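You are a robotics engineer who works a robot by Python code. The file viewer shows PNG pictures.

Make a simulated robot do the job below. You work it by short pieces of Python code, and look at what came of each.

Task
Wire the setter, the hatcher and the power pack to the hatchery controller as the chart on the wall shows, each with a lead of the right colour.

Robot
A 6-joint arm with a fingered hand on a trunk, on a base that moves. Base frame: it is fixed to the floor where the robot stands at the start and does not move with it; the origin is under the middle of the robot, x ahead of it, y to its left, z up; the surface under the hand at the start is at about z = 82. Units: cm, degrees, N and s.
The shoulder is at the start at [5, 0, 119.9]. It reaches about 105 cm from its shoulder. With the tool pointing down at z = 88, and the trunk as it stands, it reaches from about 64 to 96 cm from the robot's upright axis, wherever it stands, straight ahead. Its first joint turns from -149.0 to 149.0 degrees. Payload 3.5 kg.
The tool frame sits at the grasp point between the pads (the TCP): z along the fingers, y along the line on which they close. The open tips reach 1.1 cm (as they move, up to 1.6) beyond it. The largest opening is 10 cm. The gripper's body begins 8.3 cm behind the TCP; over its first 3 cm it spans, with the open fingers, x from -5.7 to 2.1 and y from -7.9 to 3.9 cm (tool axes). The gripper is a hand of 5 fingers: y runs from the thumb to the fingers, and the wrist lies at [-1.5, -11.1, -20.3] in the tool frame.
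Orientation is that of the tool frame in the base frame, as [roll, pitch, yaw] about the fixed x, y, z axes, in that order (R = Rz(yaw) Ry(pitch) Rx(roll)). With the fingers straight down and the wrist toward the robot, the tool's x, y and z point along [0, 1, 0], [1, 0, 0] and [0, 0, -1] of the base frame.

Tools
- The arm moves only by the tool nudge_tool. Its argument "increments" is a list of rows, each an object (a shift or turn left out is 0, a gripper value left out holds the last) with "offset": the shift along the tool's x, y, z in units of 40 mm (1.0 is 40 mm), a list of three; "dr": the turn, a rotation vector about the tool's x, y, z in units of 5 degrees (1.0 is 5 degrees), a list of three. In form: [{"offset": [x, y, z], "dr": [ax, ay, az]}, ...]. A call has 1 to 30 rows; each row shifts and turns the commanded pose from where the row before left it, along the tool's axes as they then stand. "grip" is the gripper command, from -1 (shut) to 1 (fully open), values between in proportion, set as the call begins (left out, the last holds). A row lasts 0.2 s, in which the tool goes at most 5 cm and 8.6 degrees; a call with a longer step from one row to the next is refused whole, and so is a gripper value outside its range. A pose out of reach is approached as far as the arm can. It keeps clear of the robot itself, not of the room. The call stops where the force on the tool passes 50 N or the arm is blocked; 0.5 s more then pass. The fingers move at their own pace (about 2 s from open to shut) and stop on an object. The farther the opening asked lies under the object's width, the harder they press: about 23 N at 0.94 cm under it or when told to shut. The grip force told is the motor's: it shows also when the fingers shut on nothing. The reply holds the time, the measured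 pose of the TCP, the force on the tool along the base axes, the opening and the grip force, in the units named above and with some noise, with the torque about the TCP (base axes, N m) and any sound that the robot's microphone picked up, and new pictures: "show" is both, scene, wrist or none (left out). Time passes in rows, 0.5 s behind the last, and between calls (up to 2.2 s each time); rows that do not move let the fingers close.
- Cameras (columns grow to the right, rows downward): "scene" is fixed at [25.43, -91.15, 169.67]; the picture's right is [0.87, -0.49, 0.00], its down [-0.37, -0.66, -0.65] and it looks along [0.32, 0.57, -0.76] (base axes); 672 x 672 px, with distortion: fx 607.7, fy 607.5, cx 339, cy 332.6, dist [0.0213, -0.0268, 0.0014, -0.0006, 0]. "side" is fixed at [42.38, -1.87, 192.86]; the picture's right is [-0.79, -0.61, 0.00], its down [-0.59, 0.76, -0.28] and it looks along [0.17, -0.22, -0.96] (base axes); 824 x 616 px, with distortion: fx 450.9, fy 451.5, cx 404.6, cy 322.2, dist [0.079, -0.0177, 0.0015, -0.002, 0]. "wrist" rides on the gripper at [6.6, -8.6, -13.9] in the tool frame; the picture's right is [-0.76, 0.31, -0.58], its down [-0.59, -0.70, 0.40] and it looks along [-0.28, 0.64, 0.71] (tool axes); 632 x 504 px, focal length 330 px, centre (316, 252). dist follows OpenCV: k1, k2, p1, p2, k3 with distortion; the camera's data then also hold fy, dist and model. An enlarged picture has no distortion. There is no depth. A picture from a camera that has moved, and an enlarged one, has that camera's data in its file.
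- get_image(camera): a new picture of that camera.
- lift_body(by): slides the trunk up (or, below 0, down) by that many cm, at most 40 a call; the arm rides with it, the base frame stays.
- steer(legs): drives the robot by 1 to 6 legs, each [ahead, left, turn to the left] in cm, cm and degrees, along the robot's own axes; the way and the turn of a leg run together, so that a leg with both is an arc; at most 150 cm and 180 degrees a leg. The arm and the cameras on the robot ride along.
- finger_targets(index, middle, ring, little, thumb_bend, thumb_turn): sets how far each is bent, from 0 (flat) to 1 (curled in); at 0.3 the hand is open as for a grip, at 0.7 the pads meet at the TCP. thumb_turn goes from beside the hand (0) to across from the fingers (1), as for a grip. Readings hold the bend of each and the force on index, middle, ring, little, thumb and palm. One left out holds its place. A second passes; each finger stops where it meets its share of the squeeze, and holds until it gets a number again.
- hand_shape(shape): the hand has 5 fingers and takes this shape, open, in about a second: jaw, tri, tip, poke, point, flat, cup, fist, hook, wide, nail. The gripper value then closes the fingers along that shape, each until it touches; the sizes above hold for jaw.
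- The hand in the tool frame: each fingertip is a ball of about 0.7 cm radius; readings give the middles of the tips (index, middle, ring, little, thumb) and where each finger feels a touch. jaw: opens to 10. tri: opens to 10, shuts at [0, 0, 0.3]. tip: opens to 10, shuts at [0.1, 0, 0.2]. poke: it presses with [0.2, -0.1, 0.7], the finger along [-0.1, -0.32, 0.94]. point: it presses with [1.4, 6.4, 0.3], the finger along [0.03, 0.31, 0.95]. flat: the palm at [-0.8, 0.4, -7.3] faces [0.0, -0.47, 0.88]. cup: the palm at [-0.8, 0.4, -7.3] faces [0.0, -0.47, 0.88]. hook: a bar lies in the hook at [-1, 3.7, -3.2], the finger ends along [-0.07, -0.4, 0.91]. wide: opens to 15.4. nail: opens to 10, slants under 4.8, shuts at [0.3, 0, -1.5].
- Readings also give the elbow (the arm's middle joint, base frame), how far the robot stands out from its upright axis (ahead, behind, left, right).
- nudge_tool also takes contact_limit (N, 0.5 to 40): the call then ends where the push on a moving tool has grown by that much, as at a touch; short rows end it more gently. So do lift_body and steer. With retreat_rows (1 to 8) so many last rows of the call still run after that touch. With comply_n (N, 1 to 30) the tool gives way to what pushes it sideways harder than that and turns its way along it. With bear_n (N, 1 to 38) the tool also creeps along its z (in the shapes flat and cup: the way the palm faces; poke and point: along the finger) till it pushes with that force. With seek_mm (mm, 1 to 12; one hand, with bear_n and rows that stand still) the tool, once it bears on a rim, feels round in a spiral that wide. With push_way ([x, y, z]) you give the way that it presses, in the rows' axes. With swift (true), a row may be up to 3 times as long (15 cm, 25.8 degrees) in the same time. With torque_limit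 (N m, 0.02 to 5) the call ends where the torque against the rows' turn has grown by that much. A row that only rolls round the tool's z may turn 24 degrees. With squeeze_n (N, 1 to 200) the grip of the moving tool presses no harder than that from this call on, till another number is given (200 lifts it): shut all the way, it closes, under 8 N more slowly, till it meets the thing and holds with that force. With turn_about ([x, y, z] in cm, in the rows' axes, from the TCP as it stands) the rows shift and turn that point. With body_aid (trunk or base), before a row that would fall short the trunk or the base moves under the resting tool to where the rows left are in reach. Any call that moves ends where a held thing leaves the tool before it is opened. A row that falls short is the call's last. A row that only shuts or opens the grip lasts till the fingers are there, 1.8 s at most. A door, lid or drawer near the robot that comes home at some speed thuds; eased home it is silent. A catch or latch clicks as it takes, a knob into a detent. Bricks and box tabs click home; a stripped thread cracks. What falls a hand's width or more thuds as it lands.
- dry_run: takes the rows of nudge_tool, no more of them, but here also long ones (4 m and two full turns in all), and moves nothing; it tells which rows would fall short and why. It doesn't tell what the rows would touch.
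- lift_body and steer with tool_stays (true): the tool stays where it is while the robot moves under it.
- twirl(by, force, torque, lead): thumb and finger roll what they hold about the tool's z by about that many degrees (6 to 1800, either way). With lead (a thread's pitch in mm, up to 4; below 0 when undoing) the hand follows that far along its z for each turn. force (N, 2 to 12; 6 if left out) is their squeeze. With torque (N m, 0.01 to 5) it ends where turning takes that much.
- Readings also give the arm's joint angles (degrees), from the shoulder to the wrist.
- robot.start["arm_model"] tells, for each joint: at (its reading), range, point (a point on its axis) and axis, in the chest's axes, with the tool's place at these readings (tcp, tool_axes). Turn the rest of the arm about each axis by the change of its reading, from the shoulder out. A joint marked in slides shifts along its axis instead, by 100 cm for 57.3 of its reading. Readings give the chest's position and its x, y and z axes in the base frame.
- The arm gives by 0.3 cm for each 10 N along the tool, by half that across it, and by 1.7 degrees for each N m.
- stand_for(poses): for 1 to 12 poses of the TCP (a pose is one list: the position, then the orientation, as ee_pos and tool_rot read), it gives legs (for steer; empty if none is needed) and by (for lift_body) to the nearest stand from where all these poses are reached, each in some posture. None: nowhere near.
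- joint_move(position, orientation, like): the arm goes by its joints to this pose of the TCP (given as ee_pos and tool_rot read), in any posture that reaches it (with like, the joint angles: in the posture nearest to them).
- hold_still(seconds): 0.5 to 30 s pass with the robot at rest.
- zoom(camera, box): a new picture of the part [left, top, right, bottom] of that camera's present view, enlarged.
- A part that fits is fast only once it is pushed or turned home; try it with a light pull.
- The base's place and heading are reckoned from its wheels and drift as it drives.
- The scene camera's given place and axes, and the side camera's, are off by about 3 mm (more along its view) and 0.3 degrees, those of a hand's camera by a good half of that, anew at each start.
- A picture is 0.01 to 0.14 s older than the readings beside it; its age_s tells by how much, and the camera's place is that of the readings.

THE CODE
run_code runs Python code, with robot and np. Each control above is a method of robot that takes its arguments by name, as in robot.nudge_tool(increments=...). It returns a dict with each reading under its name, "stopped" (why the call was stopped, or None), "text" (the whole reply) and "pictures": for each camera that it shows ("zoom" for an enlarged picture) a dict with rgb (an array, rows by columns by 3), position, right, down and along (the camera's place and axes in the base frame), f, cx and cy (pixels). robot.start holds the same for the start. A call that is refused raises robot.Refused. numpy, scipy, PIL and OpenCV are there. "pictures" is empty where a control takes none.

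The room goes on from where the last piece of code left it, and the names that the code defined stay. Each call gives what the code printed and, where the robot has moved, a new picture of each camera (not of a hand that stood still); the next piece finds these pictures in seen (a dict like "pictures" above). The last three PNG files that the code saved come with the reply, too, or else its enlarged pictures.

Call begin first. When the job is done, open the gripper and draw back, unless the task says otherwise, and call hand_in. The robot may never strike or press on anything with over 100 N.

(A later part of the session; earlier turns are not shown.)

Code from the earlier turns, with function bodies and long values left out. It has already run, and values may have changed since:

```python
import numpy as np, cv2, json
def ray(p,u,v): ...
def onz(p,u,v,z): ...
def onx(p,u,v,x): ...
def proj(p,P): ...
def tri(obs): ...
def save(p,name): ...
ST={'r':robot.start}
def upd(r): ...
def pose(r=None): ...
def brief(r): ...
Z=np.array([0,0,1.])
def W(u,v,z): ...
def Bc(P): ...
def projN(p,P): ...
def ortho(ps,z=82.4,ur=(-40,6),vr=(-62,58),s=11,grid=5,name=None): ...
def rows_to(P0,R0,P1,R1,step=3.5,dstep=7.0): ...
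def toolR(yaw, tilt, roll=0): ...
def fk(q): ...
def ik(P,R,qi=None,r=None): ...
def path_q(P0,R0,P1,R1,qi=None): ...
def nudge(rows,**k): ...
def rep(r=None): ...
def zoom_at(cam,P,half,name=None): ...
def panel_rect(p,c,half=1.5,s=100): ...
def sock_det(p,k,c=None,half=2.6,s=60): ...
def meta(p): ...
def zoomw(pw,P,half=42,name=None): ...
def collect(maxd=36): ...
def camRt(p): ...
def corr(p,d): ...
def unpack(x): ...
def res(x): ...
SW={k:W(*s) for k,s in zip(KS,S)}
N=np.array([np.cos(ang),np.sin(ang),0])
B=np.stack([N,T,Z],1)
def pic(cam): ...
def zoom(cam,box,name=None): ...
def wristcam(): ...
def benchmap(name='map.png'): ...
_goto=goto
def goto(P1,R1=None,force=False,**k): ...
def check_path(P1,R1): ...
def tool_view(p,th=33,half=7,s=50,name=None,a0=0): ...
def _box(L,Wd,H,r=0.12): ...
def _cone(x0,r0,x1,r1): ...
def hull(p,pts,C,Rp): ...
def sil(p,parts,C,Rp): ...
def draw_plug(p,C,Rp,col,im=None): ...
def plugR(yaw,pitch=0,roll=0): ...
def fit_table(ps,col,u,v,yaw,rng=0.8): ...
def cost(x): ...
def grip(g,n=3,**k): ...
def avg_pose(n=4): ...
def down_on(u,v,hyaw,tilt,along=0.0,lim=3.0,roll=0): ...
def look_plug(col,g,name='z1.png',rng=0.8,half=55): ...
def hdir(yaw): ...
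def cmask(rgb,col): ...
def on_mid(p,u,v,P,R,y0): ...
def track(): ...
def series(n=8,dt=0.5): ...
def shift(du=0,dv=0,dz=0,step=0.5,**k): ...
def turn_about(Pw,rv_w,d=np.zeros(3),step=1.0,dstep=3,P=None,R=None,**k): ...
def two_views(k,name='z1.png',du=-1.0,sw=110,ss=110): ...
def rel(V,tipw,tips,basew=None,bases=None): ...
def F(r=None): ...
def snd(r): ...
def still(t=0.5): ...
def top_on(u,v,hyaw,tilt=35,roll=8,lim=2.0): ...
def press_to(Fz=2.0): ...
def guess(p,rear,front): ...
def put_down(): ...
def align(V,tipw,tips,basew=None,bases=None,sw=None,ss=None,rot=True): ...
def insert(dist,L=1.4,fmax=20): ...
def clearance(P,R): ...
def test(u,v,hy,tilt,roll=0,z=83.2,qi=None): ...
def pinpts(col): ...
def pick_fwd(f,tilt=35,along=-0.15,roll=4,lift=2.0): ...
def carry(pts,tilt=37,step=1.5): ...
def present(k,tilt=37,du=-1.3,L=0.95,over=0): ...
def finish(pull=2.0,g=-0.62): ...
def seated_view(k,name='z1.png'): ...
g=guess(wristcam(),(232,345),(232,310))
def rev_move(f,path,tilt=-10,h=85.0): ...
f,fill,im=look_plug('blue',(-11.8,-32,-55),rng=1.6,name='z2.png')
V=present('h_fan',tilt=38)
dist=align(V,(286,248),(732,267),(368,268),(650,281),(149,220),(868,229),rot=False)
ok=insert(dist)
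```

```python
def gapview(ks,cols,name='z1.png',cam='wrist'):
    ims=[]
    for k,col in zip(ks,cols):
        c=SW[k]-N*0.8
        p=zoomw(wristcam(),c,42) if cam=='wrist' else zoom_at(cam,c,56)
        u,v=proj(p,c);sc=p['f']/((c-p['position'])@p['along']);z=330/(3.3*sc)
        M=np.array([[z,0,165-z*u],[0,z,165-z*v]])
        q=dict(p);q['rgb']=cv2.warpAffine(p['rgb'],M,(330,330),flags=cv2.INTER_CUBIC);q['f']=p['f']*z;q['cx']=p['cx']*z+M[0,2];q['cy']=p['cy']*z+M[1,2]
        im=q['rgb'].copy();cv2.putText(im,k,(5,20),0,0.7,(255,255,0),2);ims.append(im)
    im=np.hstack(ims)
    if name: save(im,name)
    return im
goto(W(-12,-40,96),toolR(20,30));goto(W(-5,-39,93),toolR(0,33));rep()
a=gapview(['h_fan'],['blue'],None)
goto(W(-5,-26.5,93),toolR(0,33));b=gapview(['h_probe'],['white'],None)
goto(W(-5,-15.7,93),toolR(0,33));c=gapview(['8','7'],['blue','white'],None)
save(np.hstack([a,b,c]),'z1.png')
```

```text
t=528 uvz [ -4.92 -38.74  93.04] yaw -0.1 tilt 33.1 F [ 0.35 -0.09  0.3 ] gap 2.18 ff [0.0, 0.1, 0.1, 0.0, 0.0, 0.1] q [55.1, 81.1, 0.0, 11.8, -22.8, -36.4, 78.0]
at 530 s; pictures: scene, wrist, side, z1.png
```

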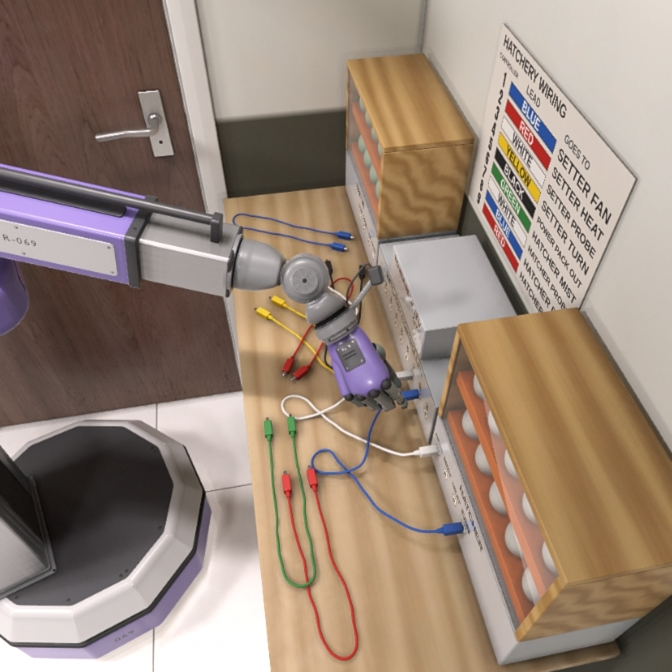

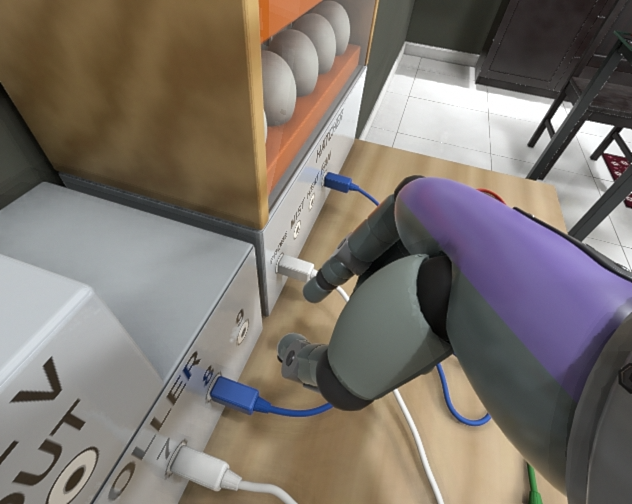

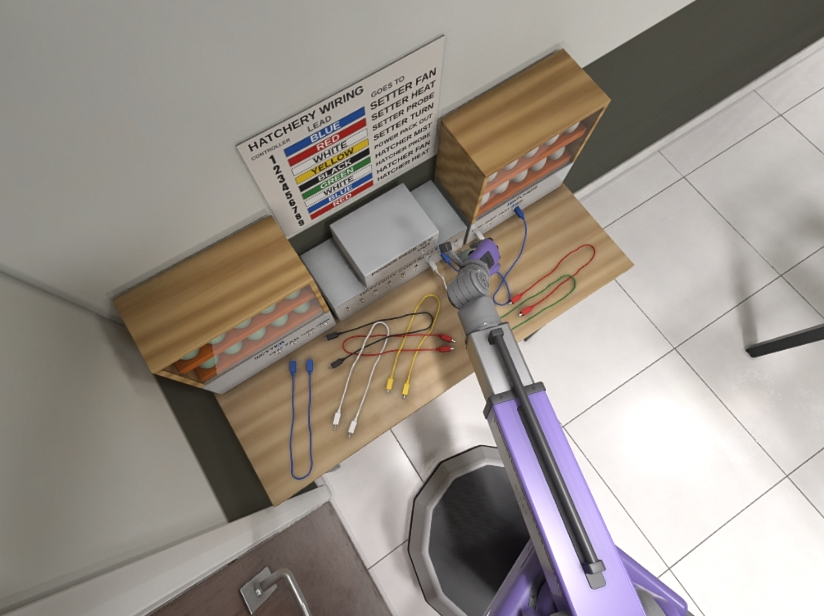

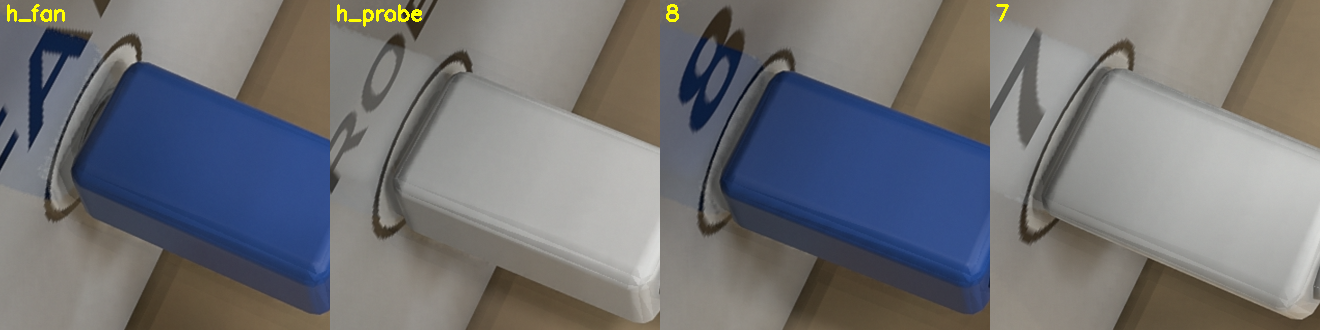

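```python
def push_home(ftar=14):
    log=[]
    for i in range(12):
        if F()[0]<-ftar: break
        r=shift(du=0.17,step=0.085);s=snd(r);r=still();log.append((round(float(Bc(pose()[0])[0]),2),round(float(F()[0]),1),*s))
    print(log,F())
def reseat(k,tilt=38):
    R=toolR(0,tilt);P=SW[k]+B@np.array([-1.75,0.1,0.5])
    goto(P+Z*5-N*2,R);goto(P+Z*2.2,R,step=1,fix=2)
    r=_goto(P,R,step=0.2,contact_limit=3);rep()
    grip(-1,n=6,squeeze_n=200);still();rep()
    push_home();seated_view(k);finish()
def insert(dist,L=1.4,fmax=20):
    u0=Bc(avg_pose(2)[0])[0]
    r=shift(du=dist+0.45,step=0.1,contact_limit=5.5);still();went=Bc(avg_pose(2)[0])[0]-u0
    print('entry: in by %.2f'%(went-dist),F(),r['stopped'] and 'stopped')
    if went-dist<0.12: return False
    log=[];ok=False
    for i in range(18):
        r=shift(du=0.17,step=0.085);s=snd(r);r=still();s+=snd(r)
        log.append((round(float(Bc(pose()[0])[0]-u0-dist),2),round(float(F()[0]),1)))
        if s: log.append(s);ok=ok or any('snap' in x for x in s)
        if ok and F()[0]<-13: break
        if F()[0]<-fmax: break
    print(log,'F',F());return ok
reseat('h_fan')
goto(W(-5,-39,93),toolR(0,33));gapview(['h_fan'],['blue'],'z2.png')
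goto(W(-16,-25,92),toolR(45,35));goto(W(-25.3,-15.5,88),toolR(90,35),fix=1);rep()
f,fill,im=look_plug('green',(-25.3,-11.6,90),name='z3.png')
```

```text
t=537 uvz [ -1.77 -35.13  87.08] yaw 0.1 tilt 37.7 F [ 0.32 -0.63 -0.4 ] gap 2.18 ff [0.0, 0.0, 0.0, 0.0, 0.1, 0.0] q [51.6, 75.3, 0.0, 12.4, -29.6, -29.1, 90.0] 
t=541 uvz [ -1.73 -35.17  87.08] yaw -0.1 tilt 37.6 F [-0.38  0.49  0.18] gap 0.78 ff [21.6, 0.1, 0.0, 0.0, 21.9, 0.1] q [51.6, 75.3, 0.0, 12.4, -29.6, -29.1, 90.0] 
[(-1.47, -2.8), (-1.43, -4.6), (-1.51, -6.8), (-1.48, -9.1), (-1.34, -11.4), (-1.31, -13.7), (-1.21, -15.0)] [-14.96   2.59  -0.03]
socket px [155.22 223.71] [842.65 232.9 ] 0.25 0.17 tri [ 0.03 -0.   -0.01]
pull [(-1.47, -8.3), (-1.51, -0.3), (-1.54, 1.1), (-1.54, 0.9), (-1.56, 3.2)]
rest F [-0.19  1.5  -0.15]
[] [0.0, 0.0, 0.0, 0.0, 0.0, 0.0] 1.85
[0.0, 0.0, 0.0, 0.0, 0.0, 0.0] []
t=562 uvz [ -4.35 -34.92  91.66] yaw 0.0 tilt 37.7 F [ 0.08  0.1  -0.27] gap 2.04 ff [0.0, 0.1, 0.0, 0.0, 0.1, 0.0] q [52.8, 78.7, 0.0, 10.6, -25.4, -31.5, 84.8] 
t=568 uvz [-25.41 -15.56  88.12] yaw 89.9 tilt 35.0 F [-0.16 -0.16 -0.7 ] gap 2.06 ff [0.0, 0.1, 0.0, 0.0, 0.0, 0.1] q [68.1, 73.5, 0.0, 4.9, 51.1, -76.7, -51.3] 
plug green [-25.58 -11.62  88.16] fill 0.93
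at 568 s; pictures: scene, wrist, side, z1.png, z2.png, z3.png
```

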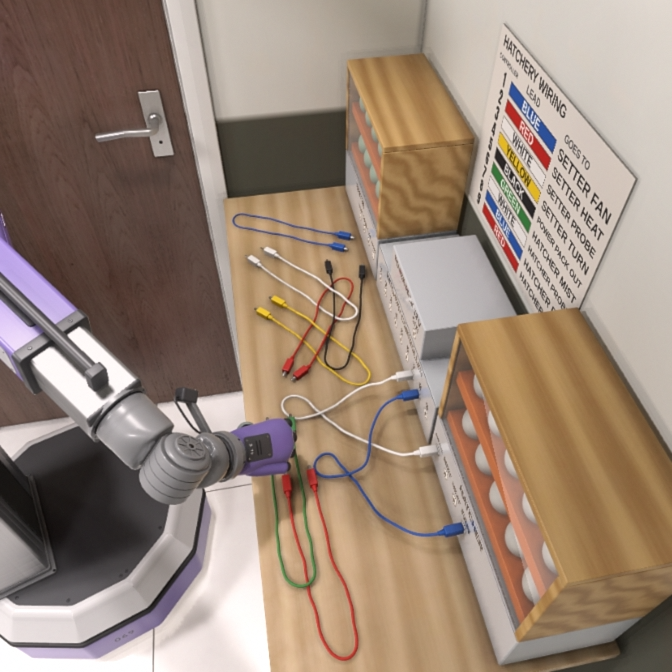

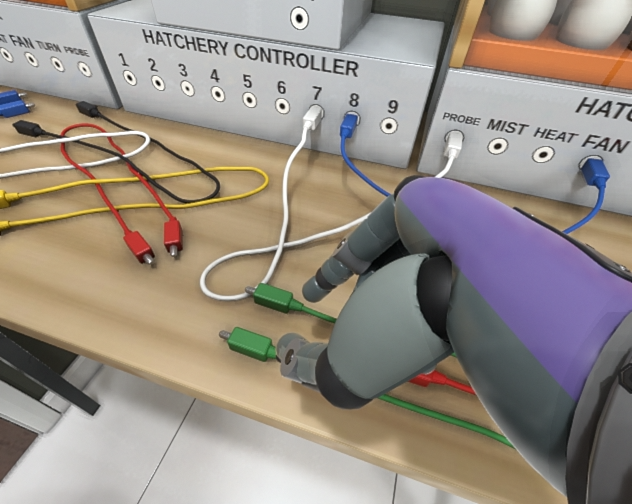

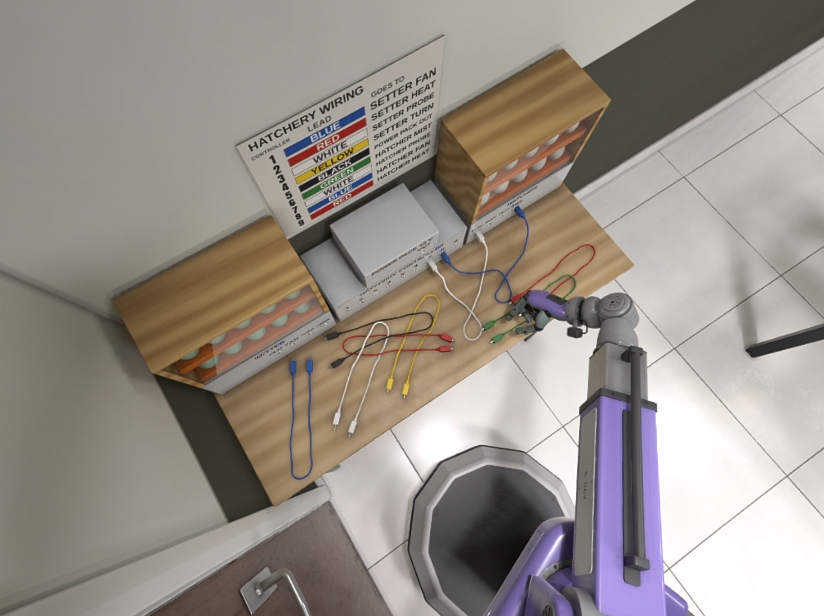

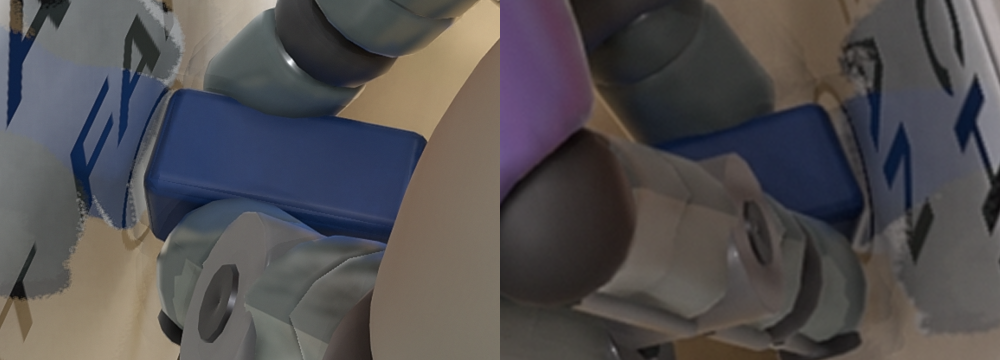

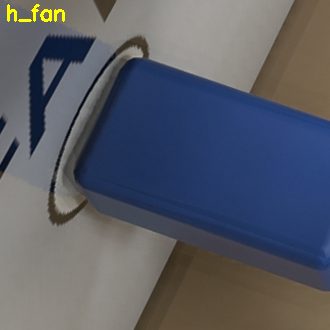

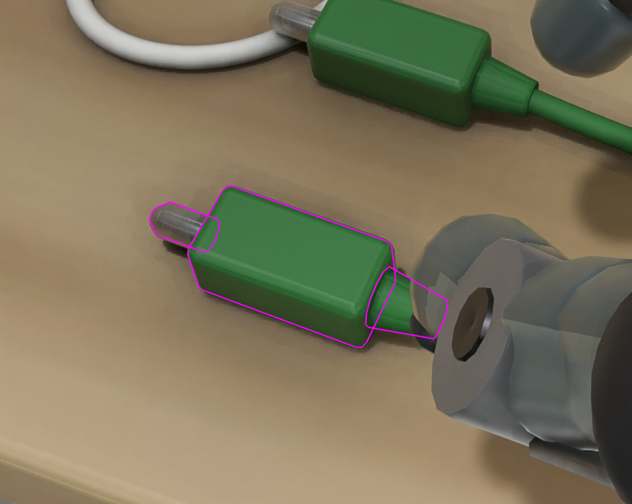

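```python
pick_fwd(f,tilt=36,roll=4,lift=2.5)
carry([(-22,-7,88,60),(-14,-4.5,89,15),(-9,-4,89,0)],tilt=37)
V=present('6',tilt=37)
```

```text
clear ('midPIP', 21.7)
STOP stopped in row 10: the force on the tool changed by as much as was asked; the commanded pose now lies on the row's line, as far along as the tool got
t=575 uvz [-25.52 -11.86  83.15] yaw 88.1 tilt 35.7 F [0.76 0.89 2.2 ] gap 2.1 ff [2.5, 0.0, 0.1, 0.1, 0.1, 0.0] q [65.0, 68.5, 0.0, 4.4, 49.9, -71.5, -49.1] stopped in row 10: the force on the tool changed by as much as was asked; the commanded pose now lies on the row's line, as far along as the tool got
err [0.06 0.13] touch [[-0.47, 2.18, 1.04], None, None, None, None]
t=577 uvz [-25.72 -11.88  83.14] yaw 88.1 tilt 35.7 F [-0.1   0.04  0.49] gap 0.88 ff [9.2, 0.1, 0.0, 0.0, 9.3, 0.0] q [65.0, 68.5, 0.0, 4.4, 49.8, -71.5, -49.0] 
[0.13, 1.33, 0.28] [-0.02, -0.8, 0.19] [[0.12, 0.93, 0.34], None, None, None, [0.0, -0.47, 0.22]]
Traceback (most recent call last):
  File "code51", line 3, in <module>
    carry([(-22,-7,88,60),(-14,-4.5,89,15),(-9,-4,89,0)],tilt=37)
    ~~~~~^^^^^^^^^^^^^^^^^^^^^^^^^^^^^^^^^^^^^^^^^^^^^^^^^^^^^^^^
  File "code44", line 14, in carry
    r=goto(W(*w[:3]),toolR(w[3],tilt),step=step,dstep=5,contact_limit=6);rep()
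  File "code16", line 7, in goto
    if bad: raise RuntimeError('path out of range %s end q %s'%(bad,q))
            ^^^^^^^^^^^^^^^^^^^^^^^^^^^^^^^^^^^^^^^^^^^^^^^^^^^^^^^^^^^
RuntimeError: path out of range [(3, -1.5, 1.1)] end q [ 56.49  68.56   0.    -1.45  54.39 -43.37 -27.88]
at 578 s; pictures: scene, wrist, side
```

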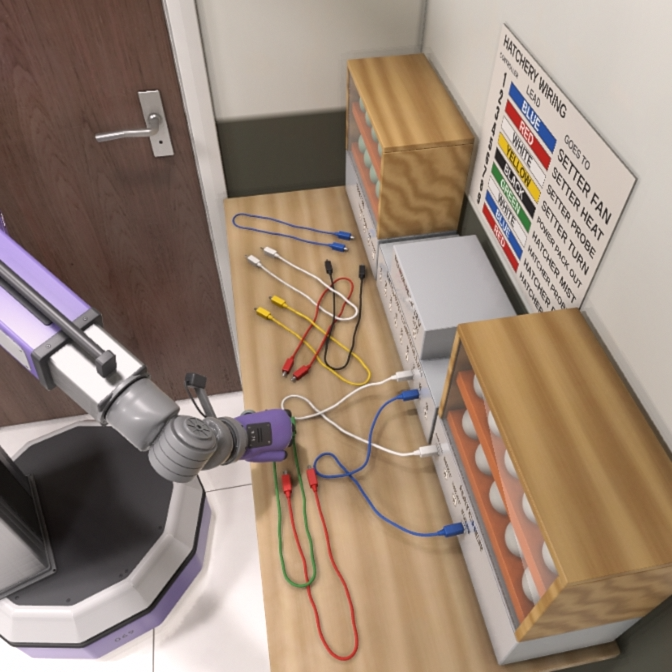

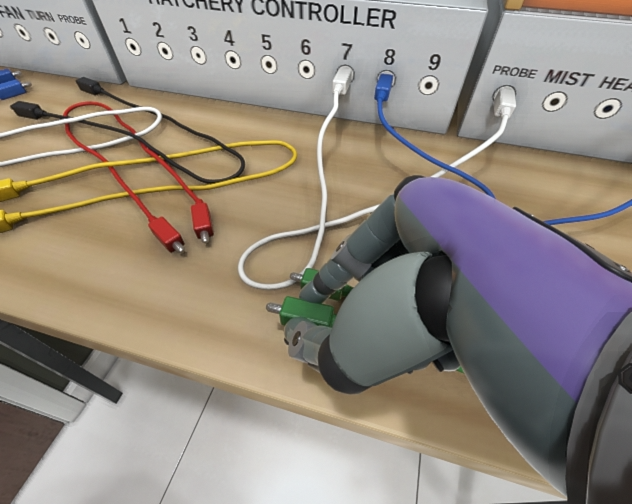

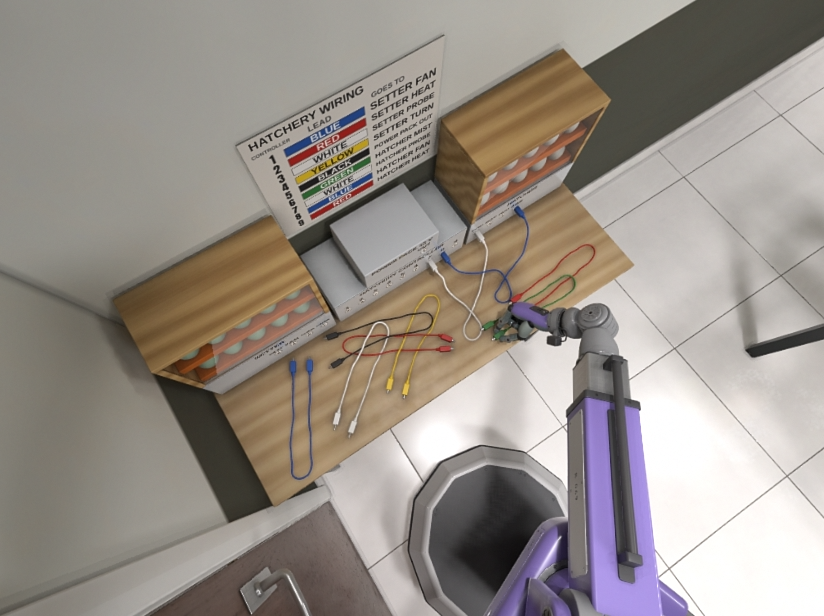

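```python
carry([(-14,-9,88,82),(-9,-6,89,45),(-8.5,-4,89,0)],tilt=37)
V=present('6',tilt=37)
```

```text
t=584 uvz [-13.98  -8.92  88.03] yaw 81.9 tilt 36.9 F [0.16 0.16 0.2 ] gap 0.74 ff [8.9, 0.0, 0.1, 0.1, 8.9, 0.0] q [55.4, 73.6, 0.0, 6.0, 53.1, -62.3, -37.1] 
t=587 uvz [-9.01 -5.94 88.89] yaw 45.2 tilt 37.4 F [ 0.28  0.1  -0.7 ] gap 0.74 ff [9.3, 0.1, 0.0, 0.0, 9.3, 0.0] q [42.9, 72.5, 0.0, 2.5, 32.1, -27.0, 10.7] 
t=590 uvz [-8.63 -4.14 89.  ] yaw -0.0 tilt 37.0 F [ 0.   -0.63 -0.6 ] gap 1.03 ff [8.7, 0.0, 0.0, 0.0, 8.7, 0.1] q [25.4, 72.8, 0.0, 2.6, -50.3, -44.5, 124.3] 
t=595 uvz [-4.23 -3.69 87.34] yaw 0.0 tilt 37.0 F [-0.18  0.09  0.01] gap 0.97 ff [8.8, 0.0, 0.0, 0.0, 8.8, 0.0] q [24.6, 72.4, 0.0, 5.3, -50.8, -44.9, 125.3] 
socket px [132.93 214.41] [871.21 231.39] 0.86 0.82 tri [ 0.02 -0.01  0.03]
at 595 s; pictures: scene, wrist, side, z1.png
```

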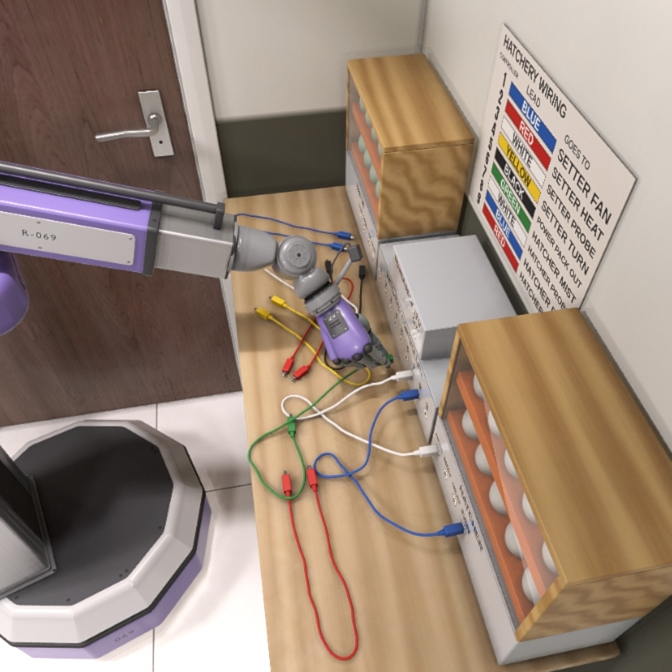

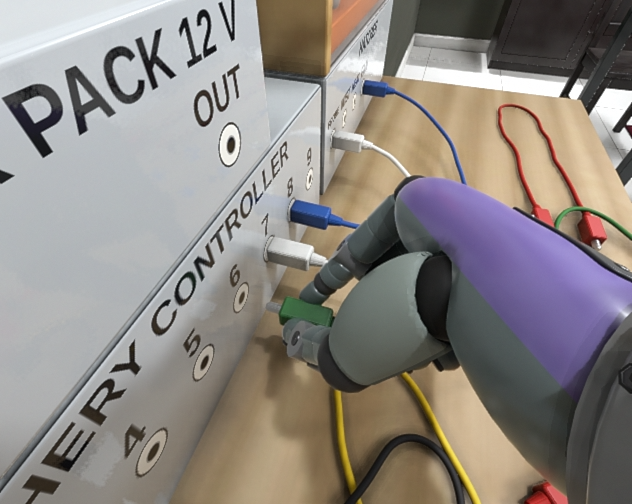

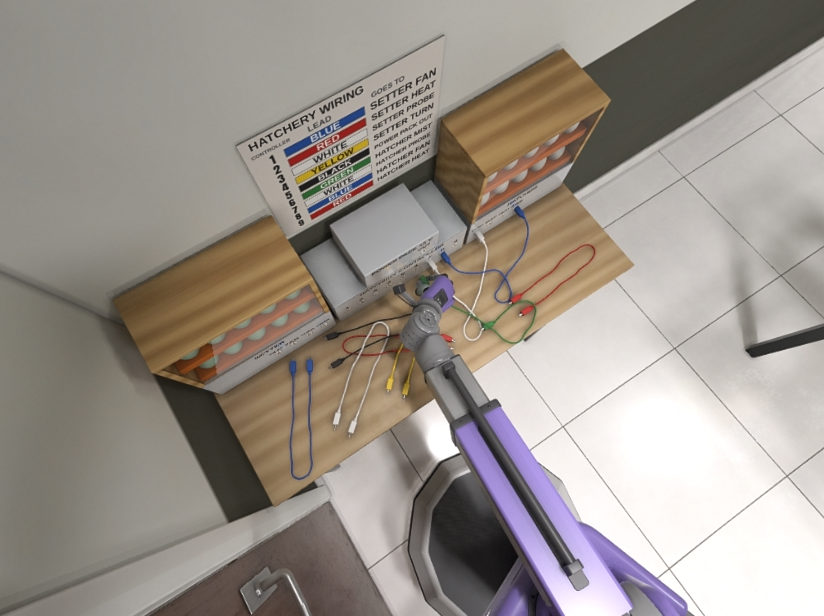

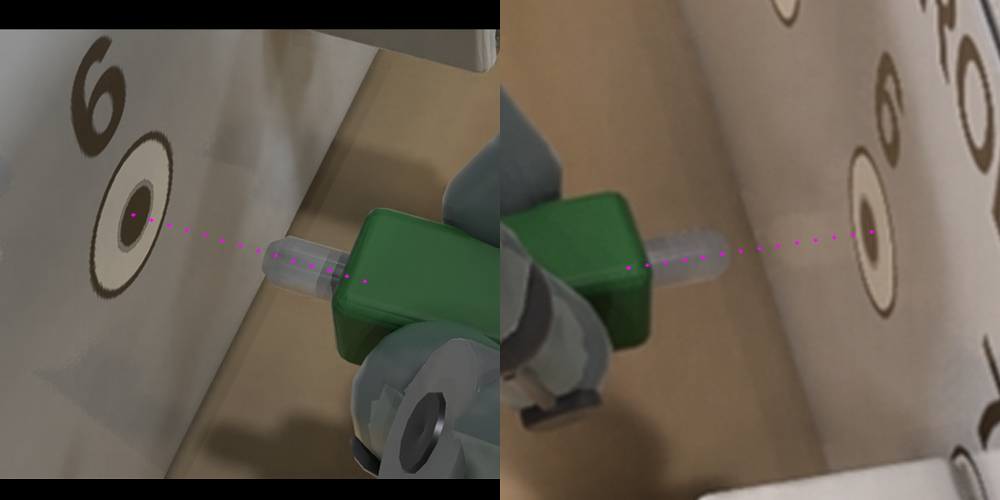

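```python
dist=align(V,(262,255),(729,249),(346,276),(644,262),(136,215),(869,232),rot=False)
ok=insert(dist)
seated_view('6')
if ok:
    finish();goto(W(-9,-8,94),toolR(45,35));goto(W(-14,-16,93),toolR(85,35));goto(W(-21.4,-16.5,89.5),toolR(90,35),fix=1);rep()
    f,fill,im=look_plug('green',(-21.4,-11.6,90),name='z2.png',half=70)
```

```text
tip-socket [-1.48  0.05  0.01] e [0.03, 0.03] len 0.92 yaw 1.5 pitch -1.3 e [0.02, 0.02]
entry: in by 0.41 [-3.96  0.04  0.16] None
[(0.66, -5.4), (0.57, -7.9), (0.71, -10.7), (0.71, -12.5), (0.86, -16.6), (1.03, -14.5), (1.2, -16.2), (1.31, -16.8), (1.41, -17.4), (1.69, -18.8), (1.66, -19.9), (1.71, -23.0)] F [-23.     2.87   0.36]
socket px [153.1  221.73] [845.15 238.78] 0.5 0.22 tri [ 0.05 -0.02 -0.03]
at 618 s; pictures: scene, wrist, side, z1.png
```

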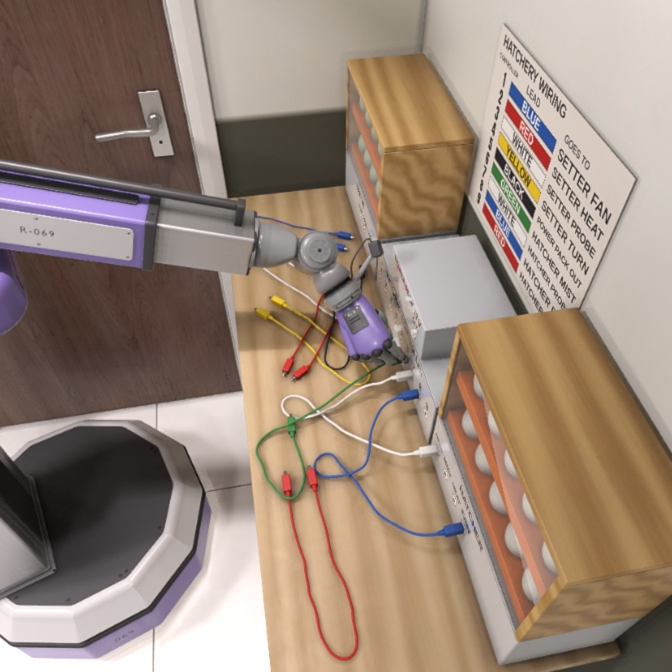

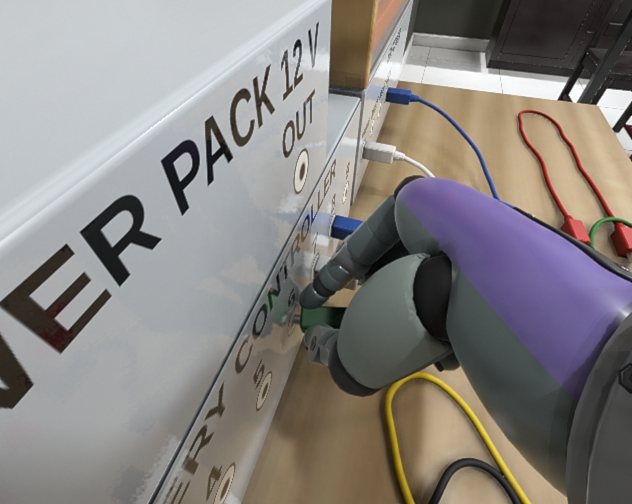

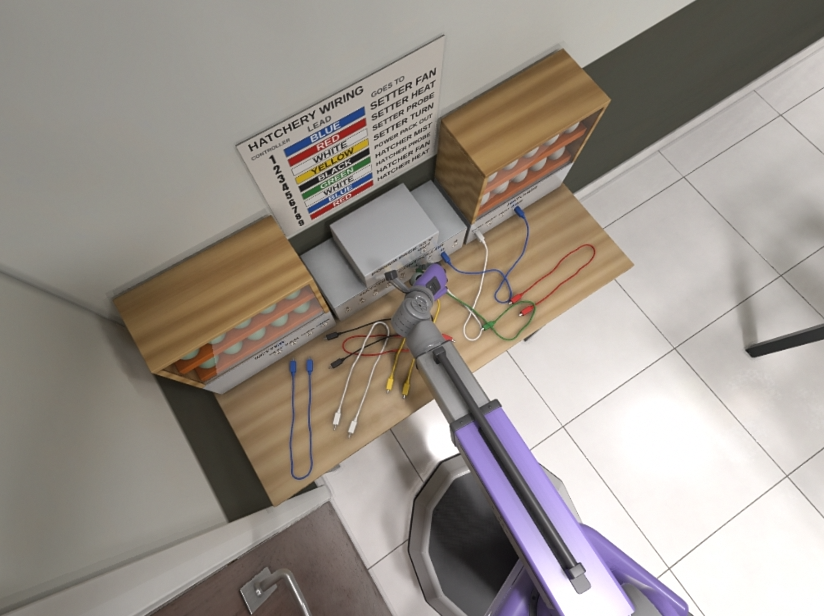

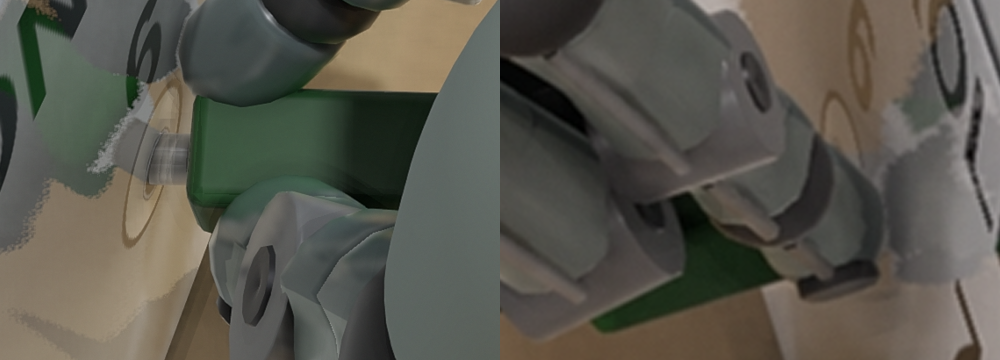

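```python
r=ST['r'];print(r['fingertips'],r.get('touch'),r['finger forces'])
for i in range(8):
    if F()[0]>-0.7: break
    shift(du=float(np.clip(F()[0]/30,-0.4,-0.08)),step=0.15);r=still();print(Bc(pose()[0]),F(),r['finger forces'],r['fingertips'][0],r['fingertips'][4])
V=two_views('6')
```

```text
[[0.09, 1.08, 0.3], [-0.77, -1.51, -4.9], [-2.29, -1.96, -5.51], [-3.25, -1.65, -6.26], [-1.07, -0.67, 0.01]] [[0.06, 0.93, 0.45], None, None, None, [-0.96, -0.29, -0.03]] [21.5, 0.0, 0.0, 0.1, 25.0, 0.0]
[-1.16 -4.01 87.8 ] [-13.8    1.97   1.82] [19.5, 0.1, 0.0, 0.0, 24.3, 0.0] [0.09, 1.08, 0.3] [-0.95, -0.68, 0.09]
[-1.17 -4.1  87.65] [-8.07  0.93  1.23] [20.6, 0.1, 0.1, 0.1, 23.0, 0.1] [0.09, 1.08, 0.3] [-0.95, -0.68, 0.09]
[-1.26 -3.96 87.62] [-2.44 -0.95  1.79] [22.4, 0.1, 0.1, 0.0, 22.1, 0.0] [0.15, 1.16, 0.34] [-0.84, -0.71, 0.08]
[-1.26 -3.96 87.62] [-2.76 -0.74  2.35] [22.4, 0.0, 0.0, 0.0, 21.8, 0.0] [0.15, 1.16, 0.34] [-0.84, -0.71, 0.08]
[-1.22 -4.04 87.67] [0.26 0.92 1.83] [22.0, 0.0, 0.0, 0.0, 22.3, 0.0] [0.15, 1.16, 0.34] [-0.84, -0.71, 0.08]
socket px [162.31 216.86] [844.16 238.27] 0.68 0.25 tri [-0.01 -0.06  0.04]
at 624 s; pictures: scene, wrist, side, z1.png
```

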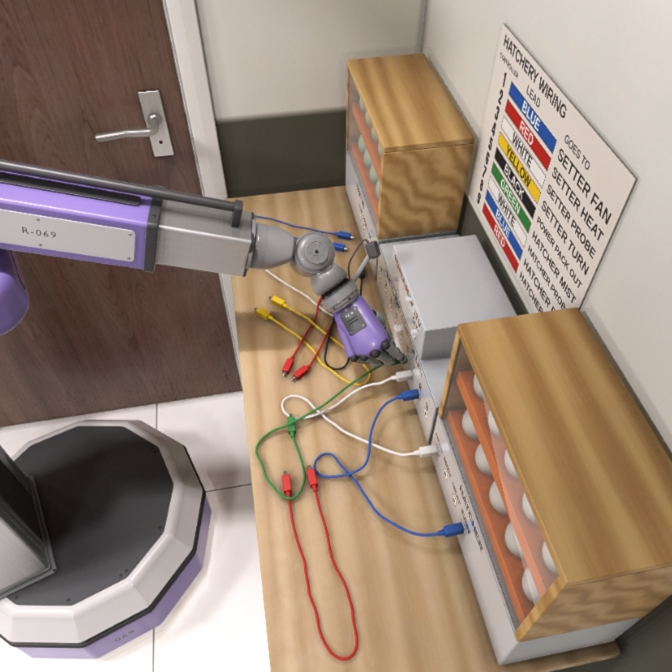

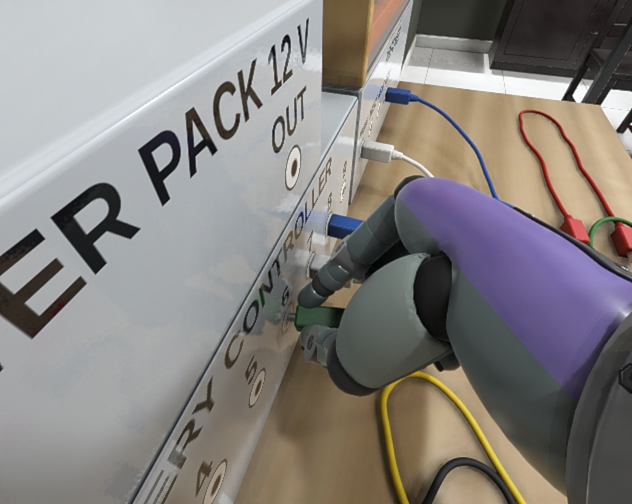

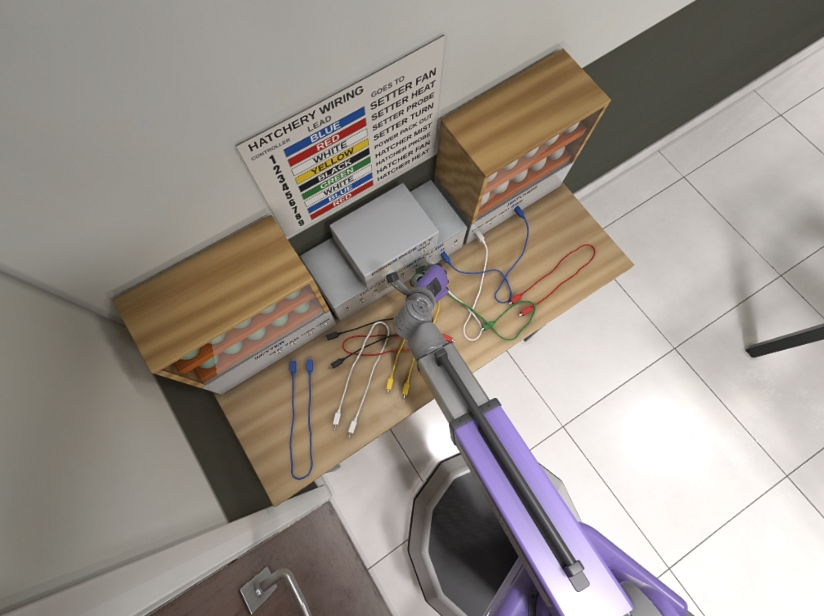

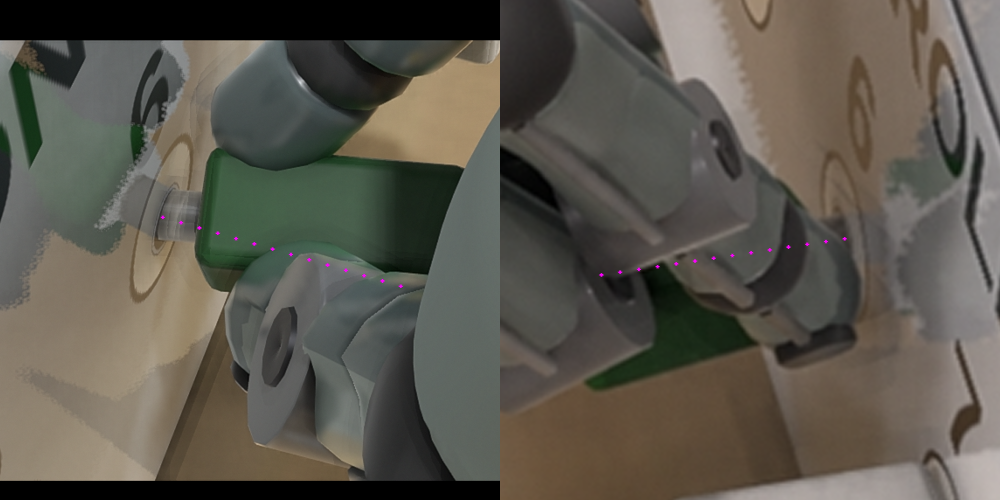

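```python
turn_about(SW['6']+N*0.2,-Z*9,step=0.1,dstep=1.5);still();rep()
V=two_views('6','z1.png')
r=grip(-0.6,n=5);print(r['fingertips'][0],r['fingertips'][4],r['finger forces'])
shift(du=-1.0,step=0.2);rep()
V=two_views('6','z2.png',du=-1.8)
```

```text
t=626 uvz [-1.19 -4.02 87.45] yaw -9.3 tilt 37.2 F [ 2.69 -2.92  2.95] gap 0.5 ff [23.0, 0.1, 0.1, 0.0, 19.3, 0.0] q [22.2, 73.9, 0.0, 7.8, -52.7, -54.4, 133.2] 
socket px [158.57 231.5 ] [843.74 235.59] 0.54 0.41 tri [-0.02 -0.04  0.05]
[0.15, 1.67, 0.36] [-0.14, -1.82, 0.27] [0.1, 0.0, 0.0, 0.0, 1.8, 0.1]
t=630 uvz [-2.36 -3.86 87.53] yaw -9.3 tilt 37.3 F [ 0.13  0.25 -0.1 ] gap 2.01 ff [0.0, 0.1, 0.0, 0.0, 0.1, 0.0] q [22.2, 73.5, 0.0, 7.2, -53.0, -54.3, 133.7] 
socket px [ 75.7 228. ] [918.5  224.74] 0.67 0.5 tri [ 0.04  0.01 -0.01]
at 630 s; pictures: scene, wrist, side, z1.png, z2.png
```

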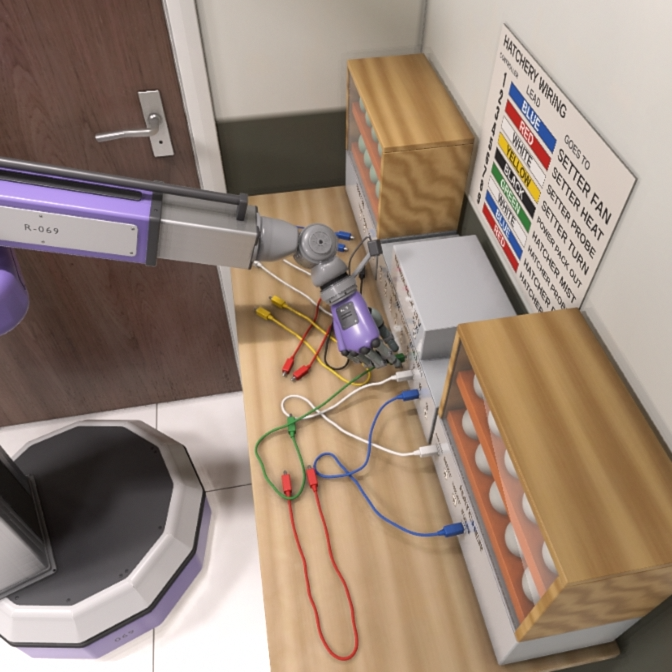

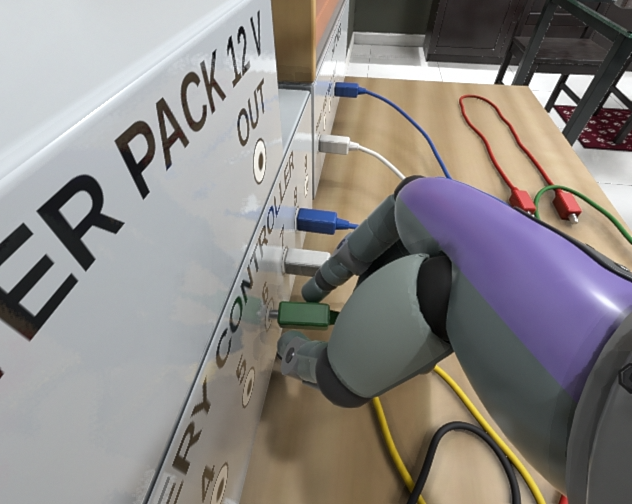

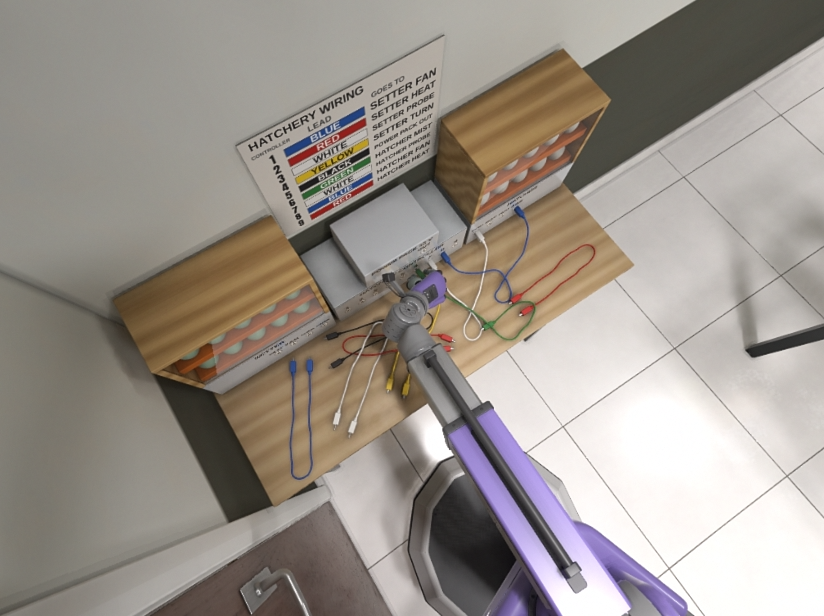

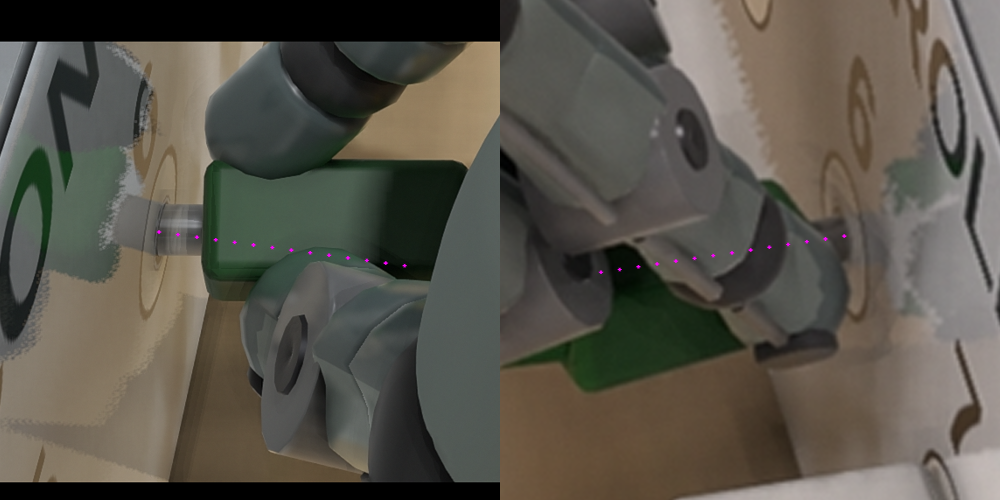

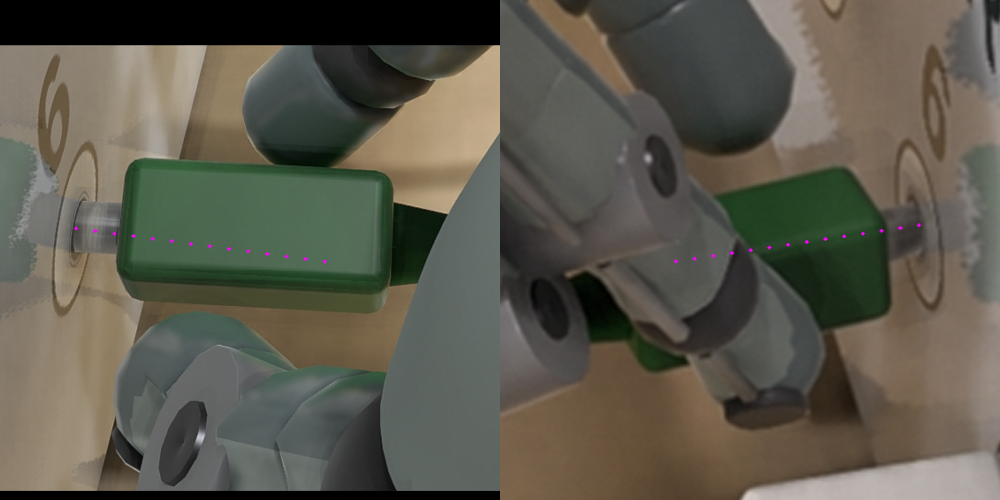

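```python
R=toolR(2,44,-10);pc_=W(-2.55,-4.2,86.6);P=pc_-R@np.array([0.05,0,0.3])
P0,R0=avg_pose(2)
nudge(rows_to(P0,R0,P,R,step=0.3,dstep=3));still();rep();print('err',Bc(avg_pose(2)[0])-Bc(P))
r=grip(-1,n=8,squeeze_n=200);rep();print(r['fingertips'][0],r['fingertips'][4],r.get('touch'))
def null_lat(n=3,k=0.035,th=0.6):
    for i in range(n):
        f=F()
        if max(abs(f[1]),abs(f[2]))<th: break
        shift(dv=float(np.clip(f[1]*k,-.12,.12)),dz=float(np.clip(f[2]*k,-.12,.12)),step=0.1);still()
    return F()
turn_about(SW['6']+N*0.2,-Z*3,step=0.1,dstep=1.5);still();print(F(),null_lat());rep()
V=two_views('6','z1.png',du=-1.6)
```

```text
t=634 uvz [-2.7  -4.16 86.74] yaw 2.3 tilt 42.8 F [ 0.37  0.01 -0.21] gap 2.01 ff [0.0, 0.1, 0.0, 0.0, 0.0, 0.0] q [23.3, 68.1, 0.0, 5.6, -72.4, -40.7, 142.1] 
err [ 0.1   0.01 -0.04]
t=637 uvz [-2.7  -4.17 86.74] yaw 2.3 tilt 42.8 F [ 0.03 -0.24  0.06] gap 0.61 ff [21.1, 0.1, 0.1, 0.0, 20.9, 0.1] q [23.3, 68.1, 0.0, 5.6, -72.4, -40.8, 142.1] 
[0.11, 1.09, 0.3] [0.0, -1.06, 0.21] [[0.16, 0.72, 0.29], None, None, None, [-0.05, -0.65, 0.17]]
[ 0.97 -1.28  0.33] [ 1.28 -0.04 -0.19]
t=639 uvz [-2.71 -4.07 86.71] yaw -0.5 tilt 42.6 F [ 1.28 -0.04 -0.19] gap 0.62 ff [21.1, 0.1, 0.0, 0.1, 20.8, 0.0] q [22.4, 68.3, 0.0, 5.9, -72.0, -44.1, 143.4] 
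socket px [ 97.24 215.64] [899.82 227.31] 0.52 0.48 tri [0.08 0.02 0.03]
at 639 s; pictures: scene, wrist, side, z1.png
```

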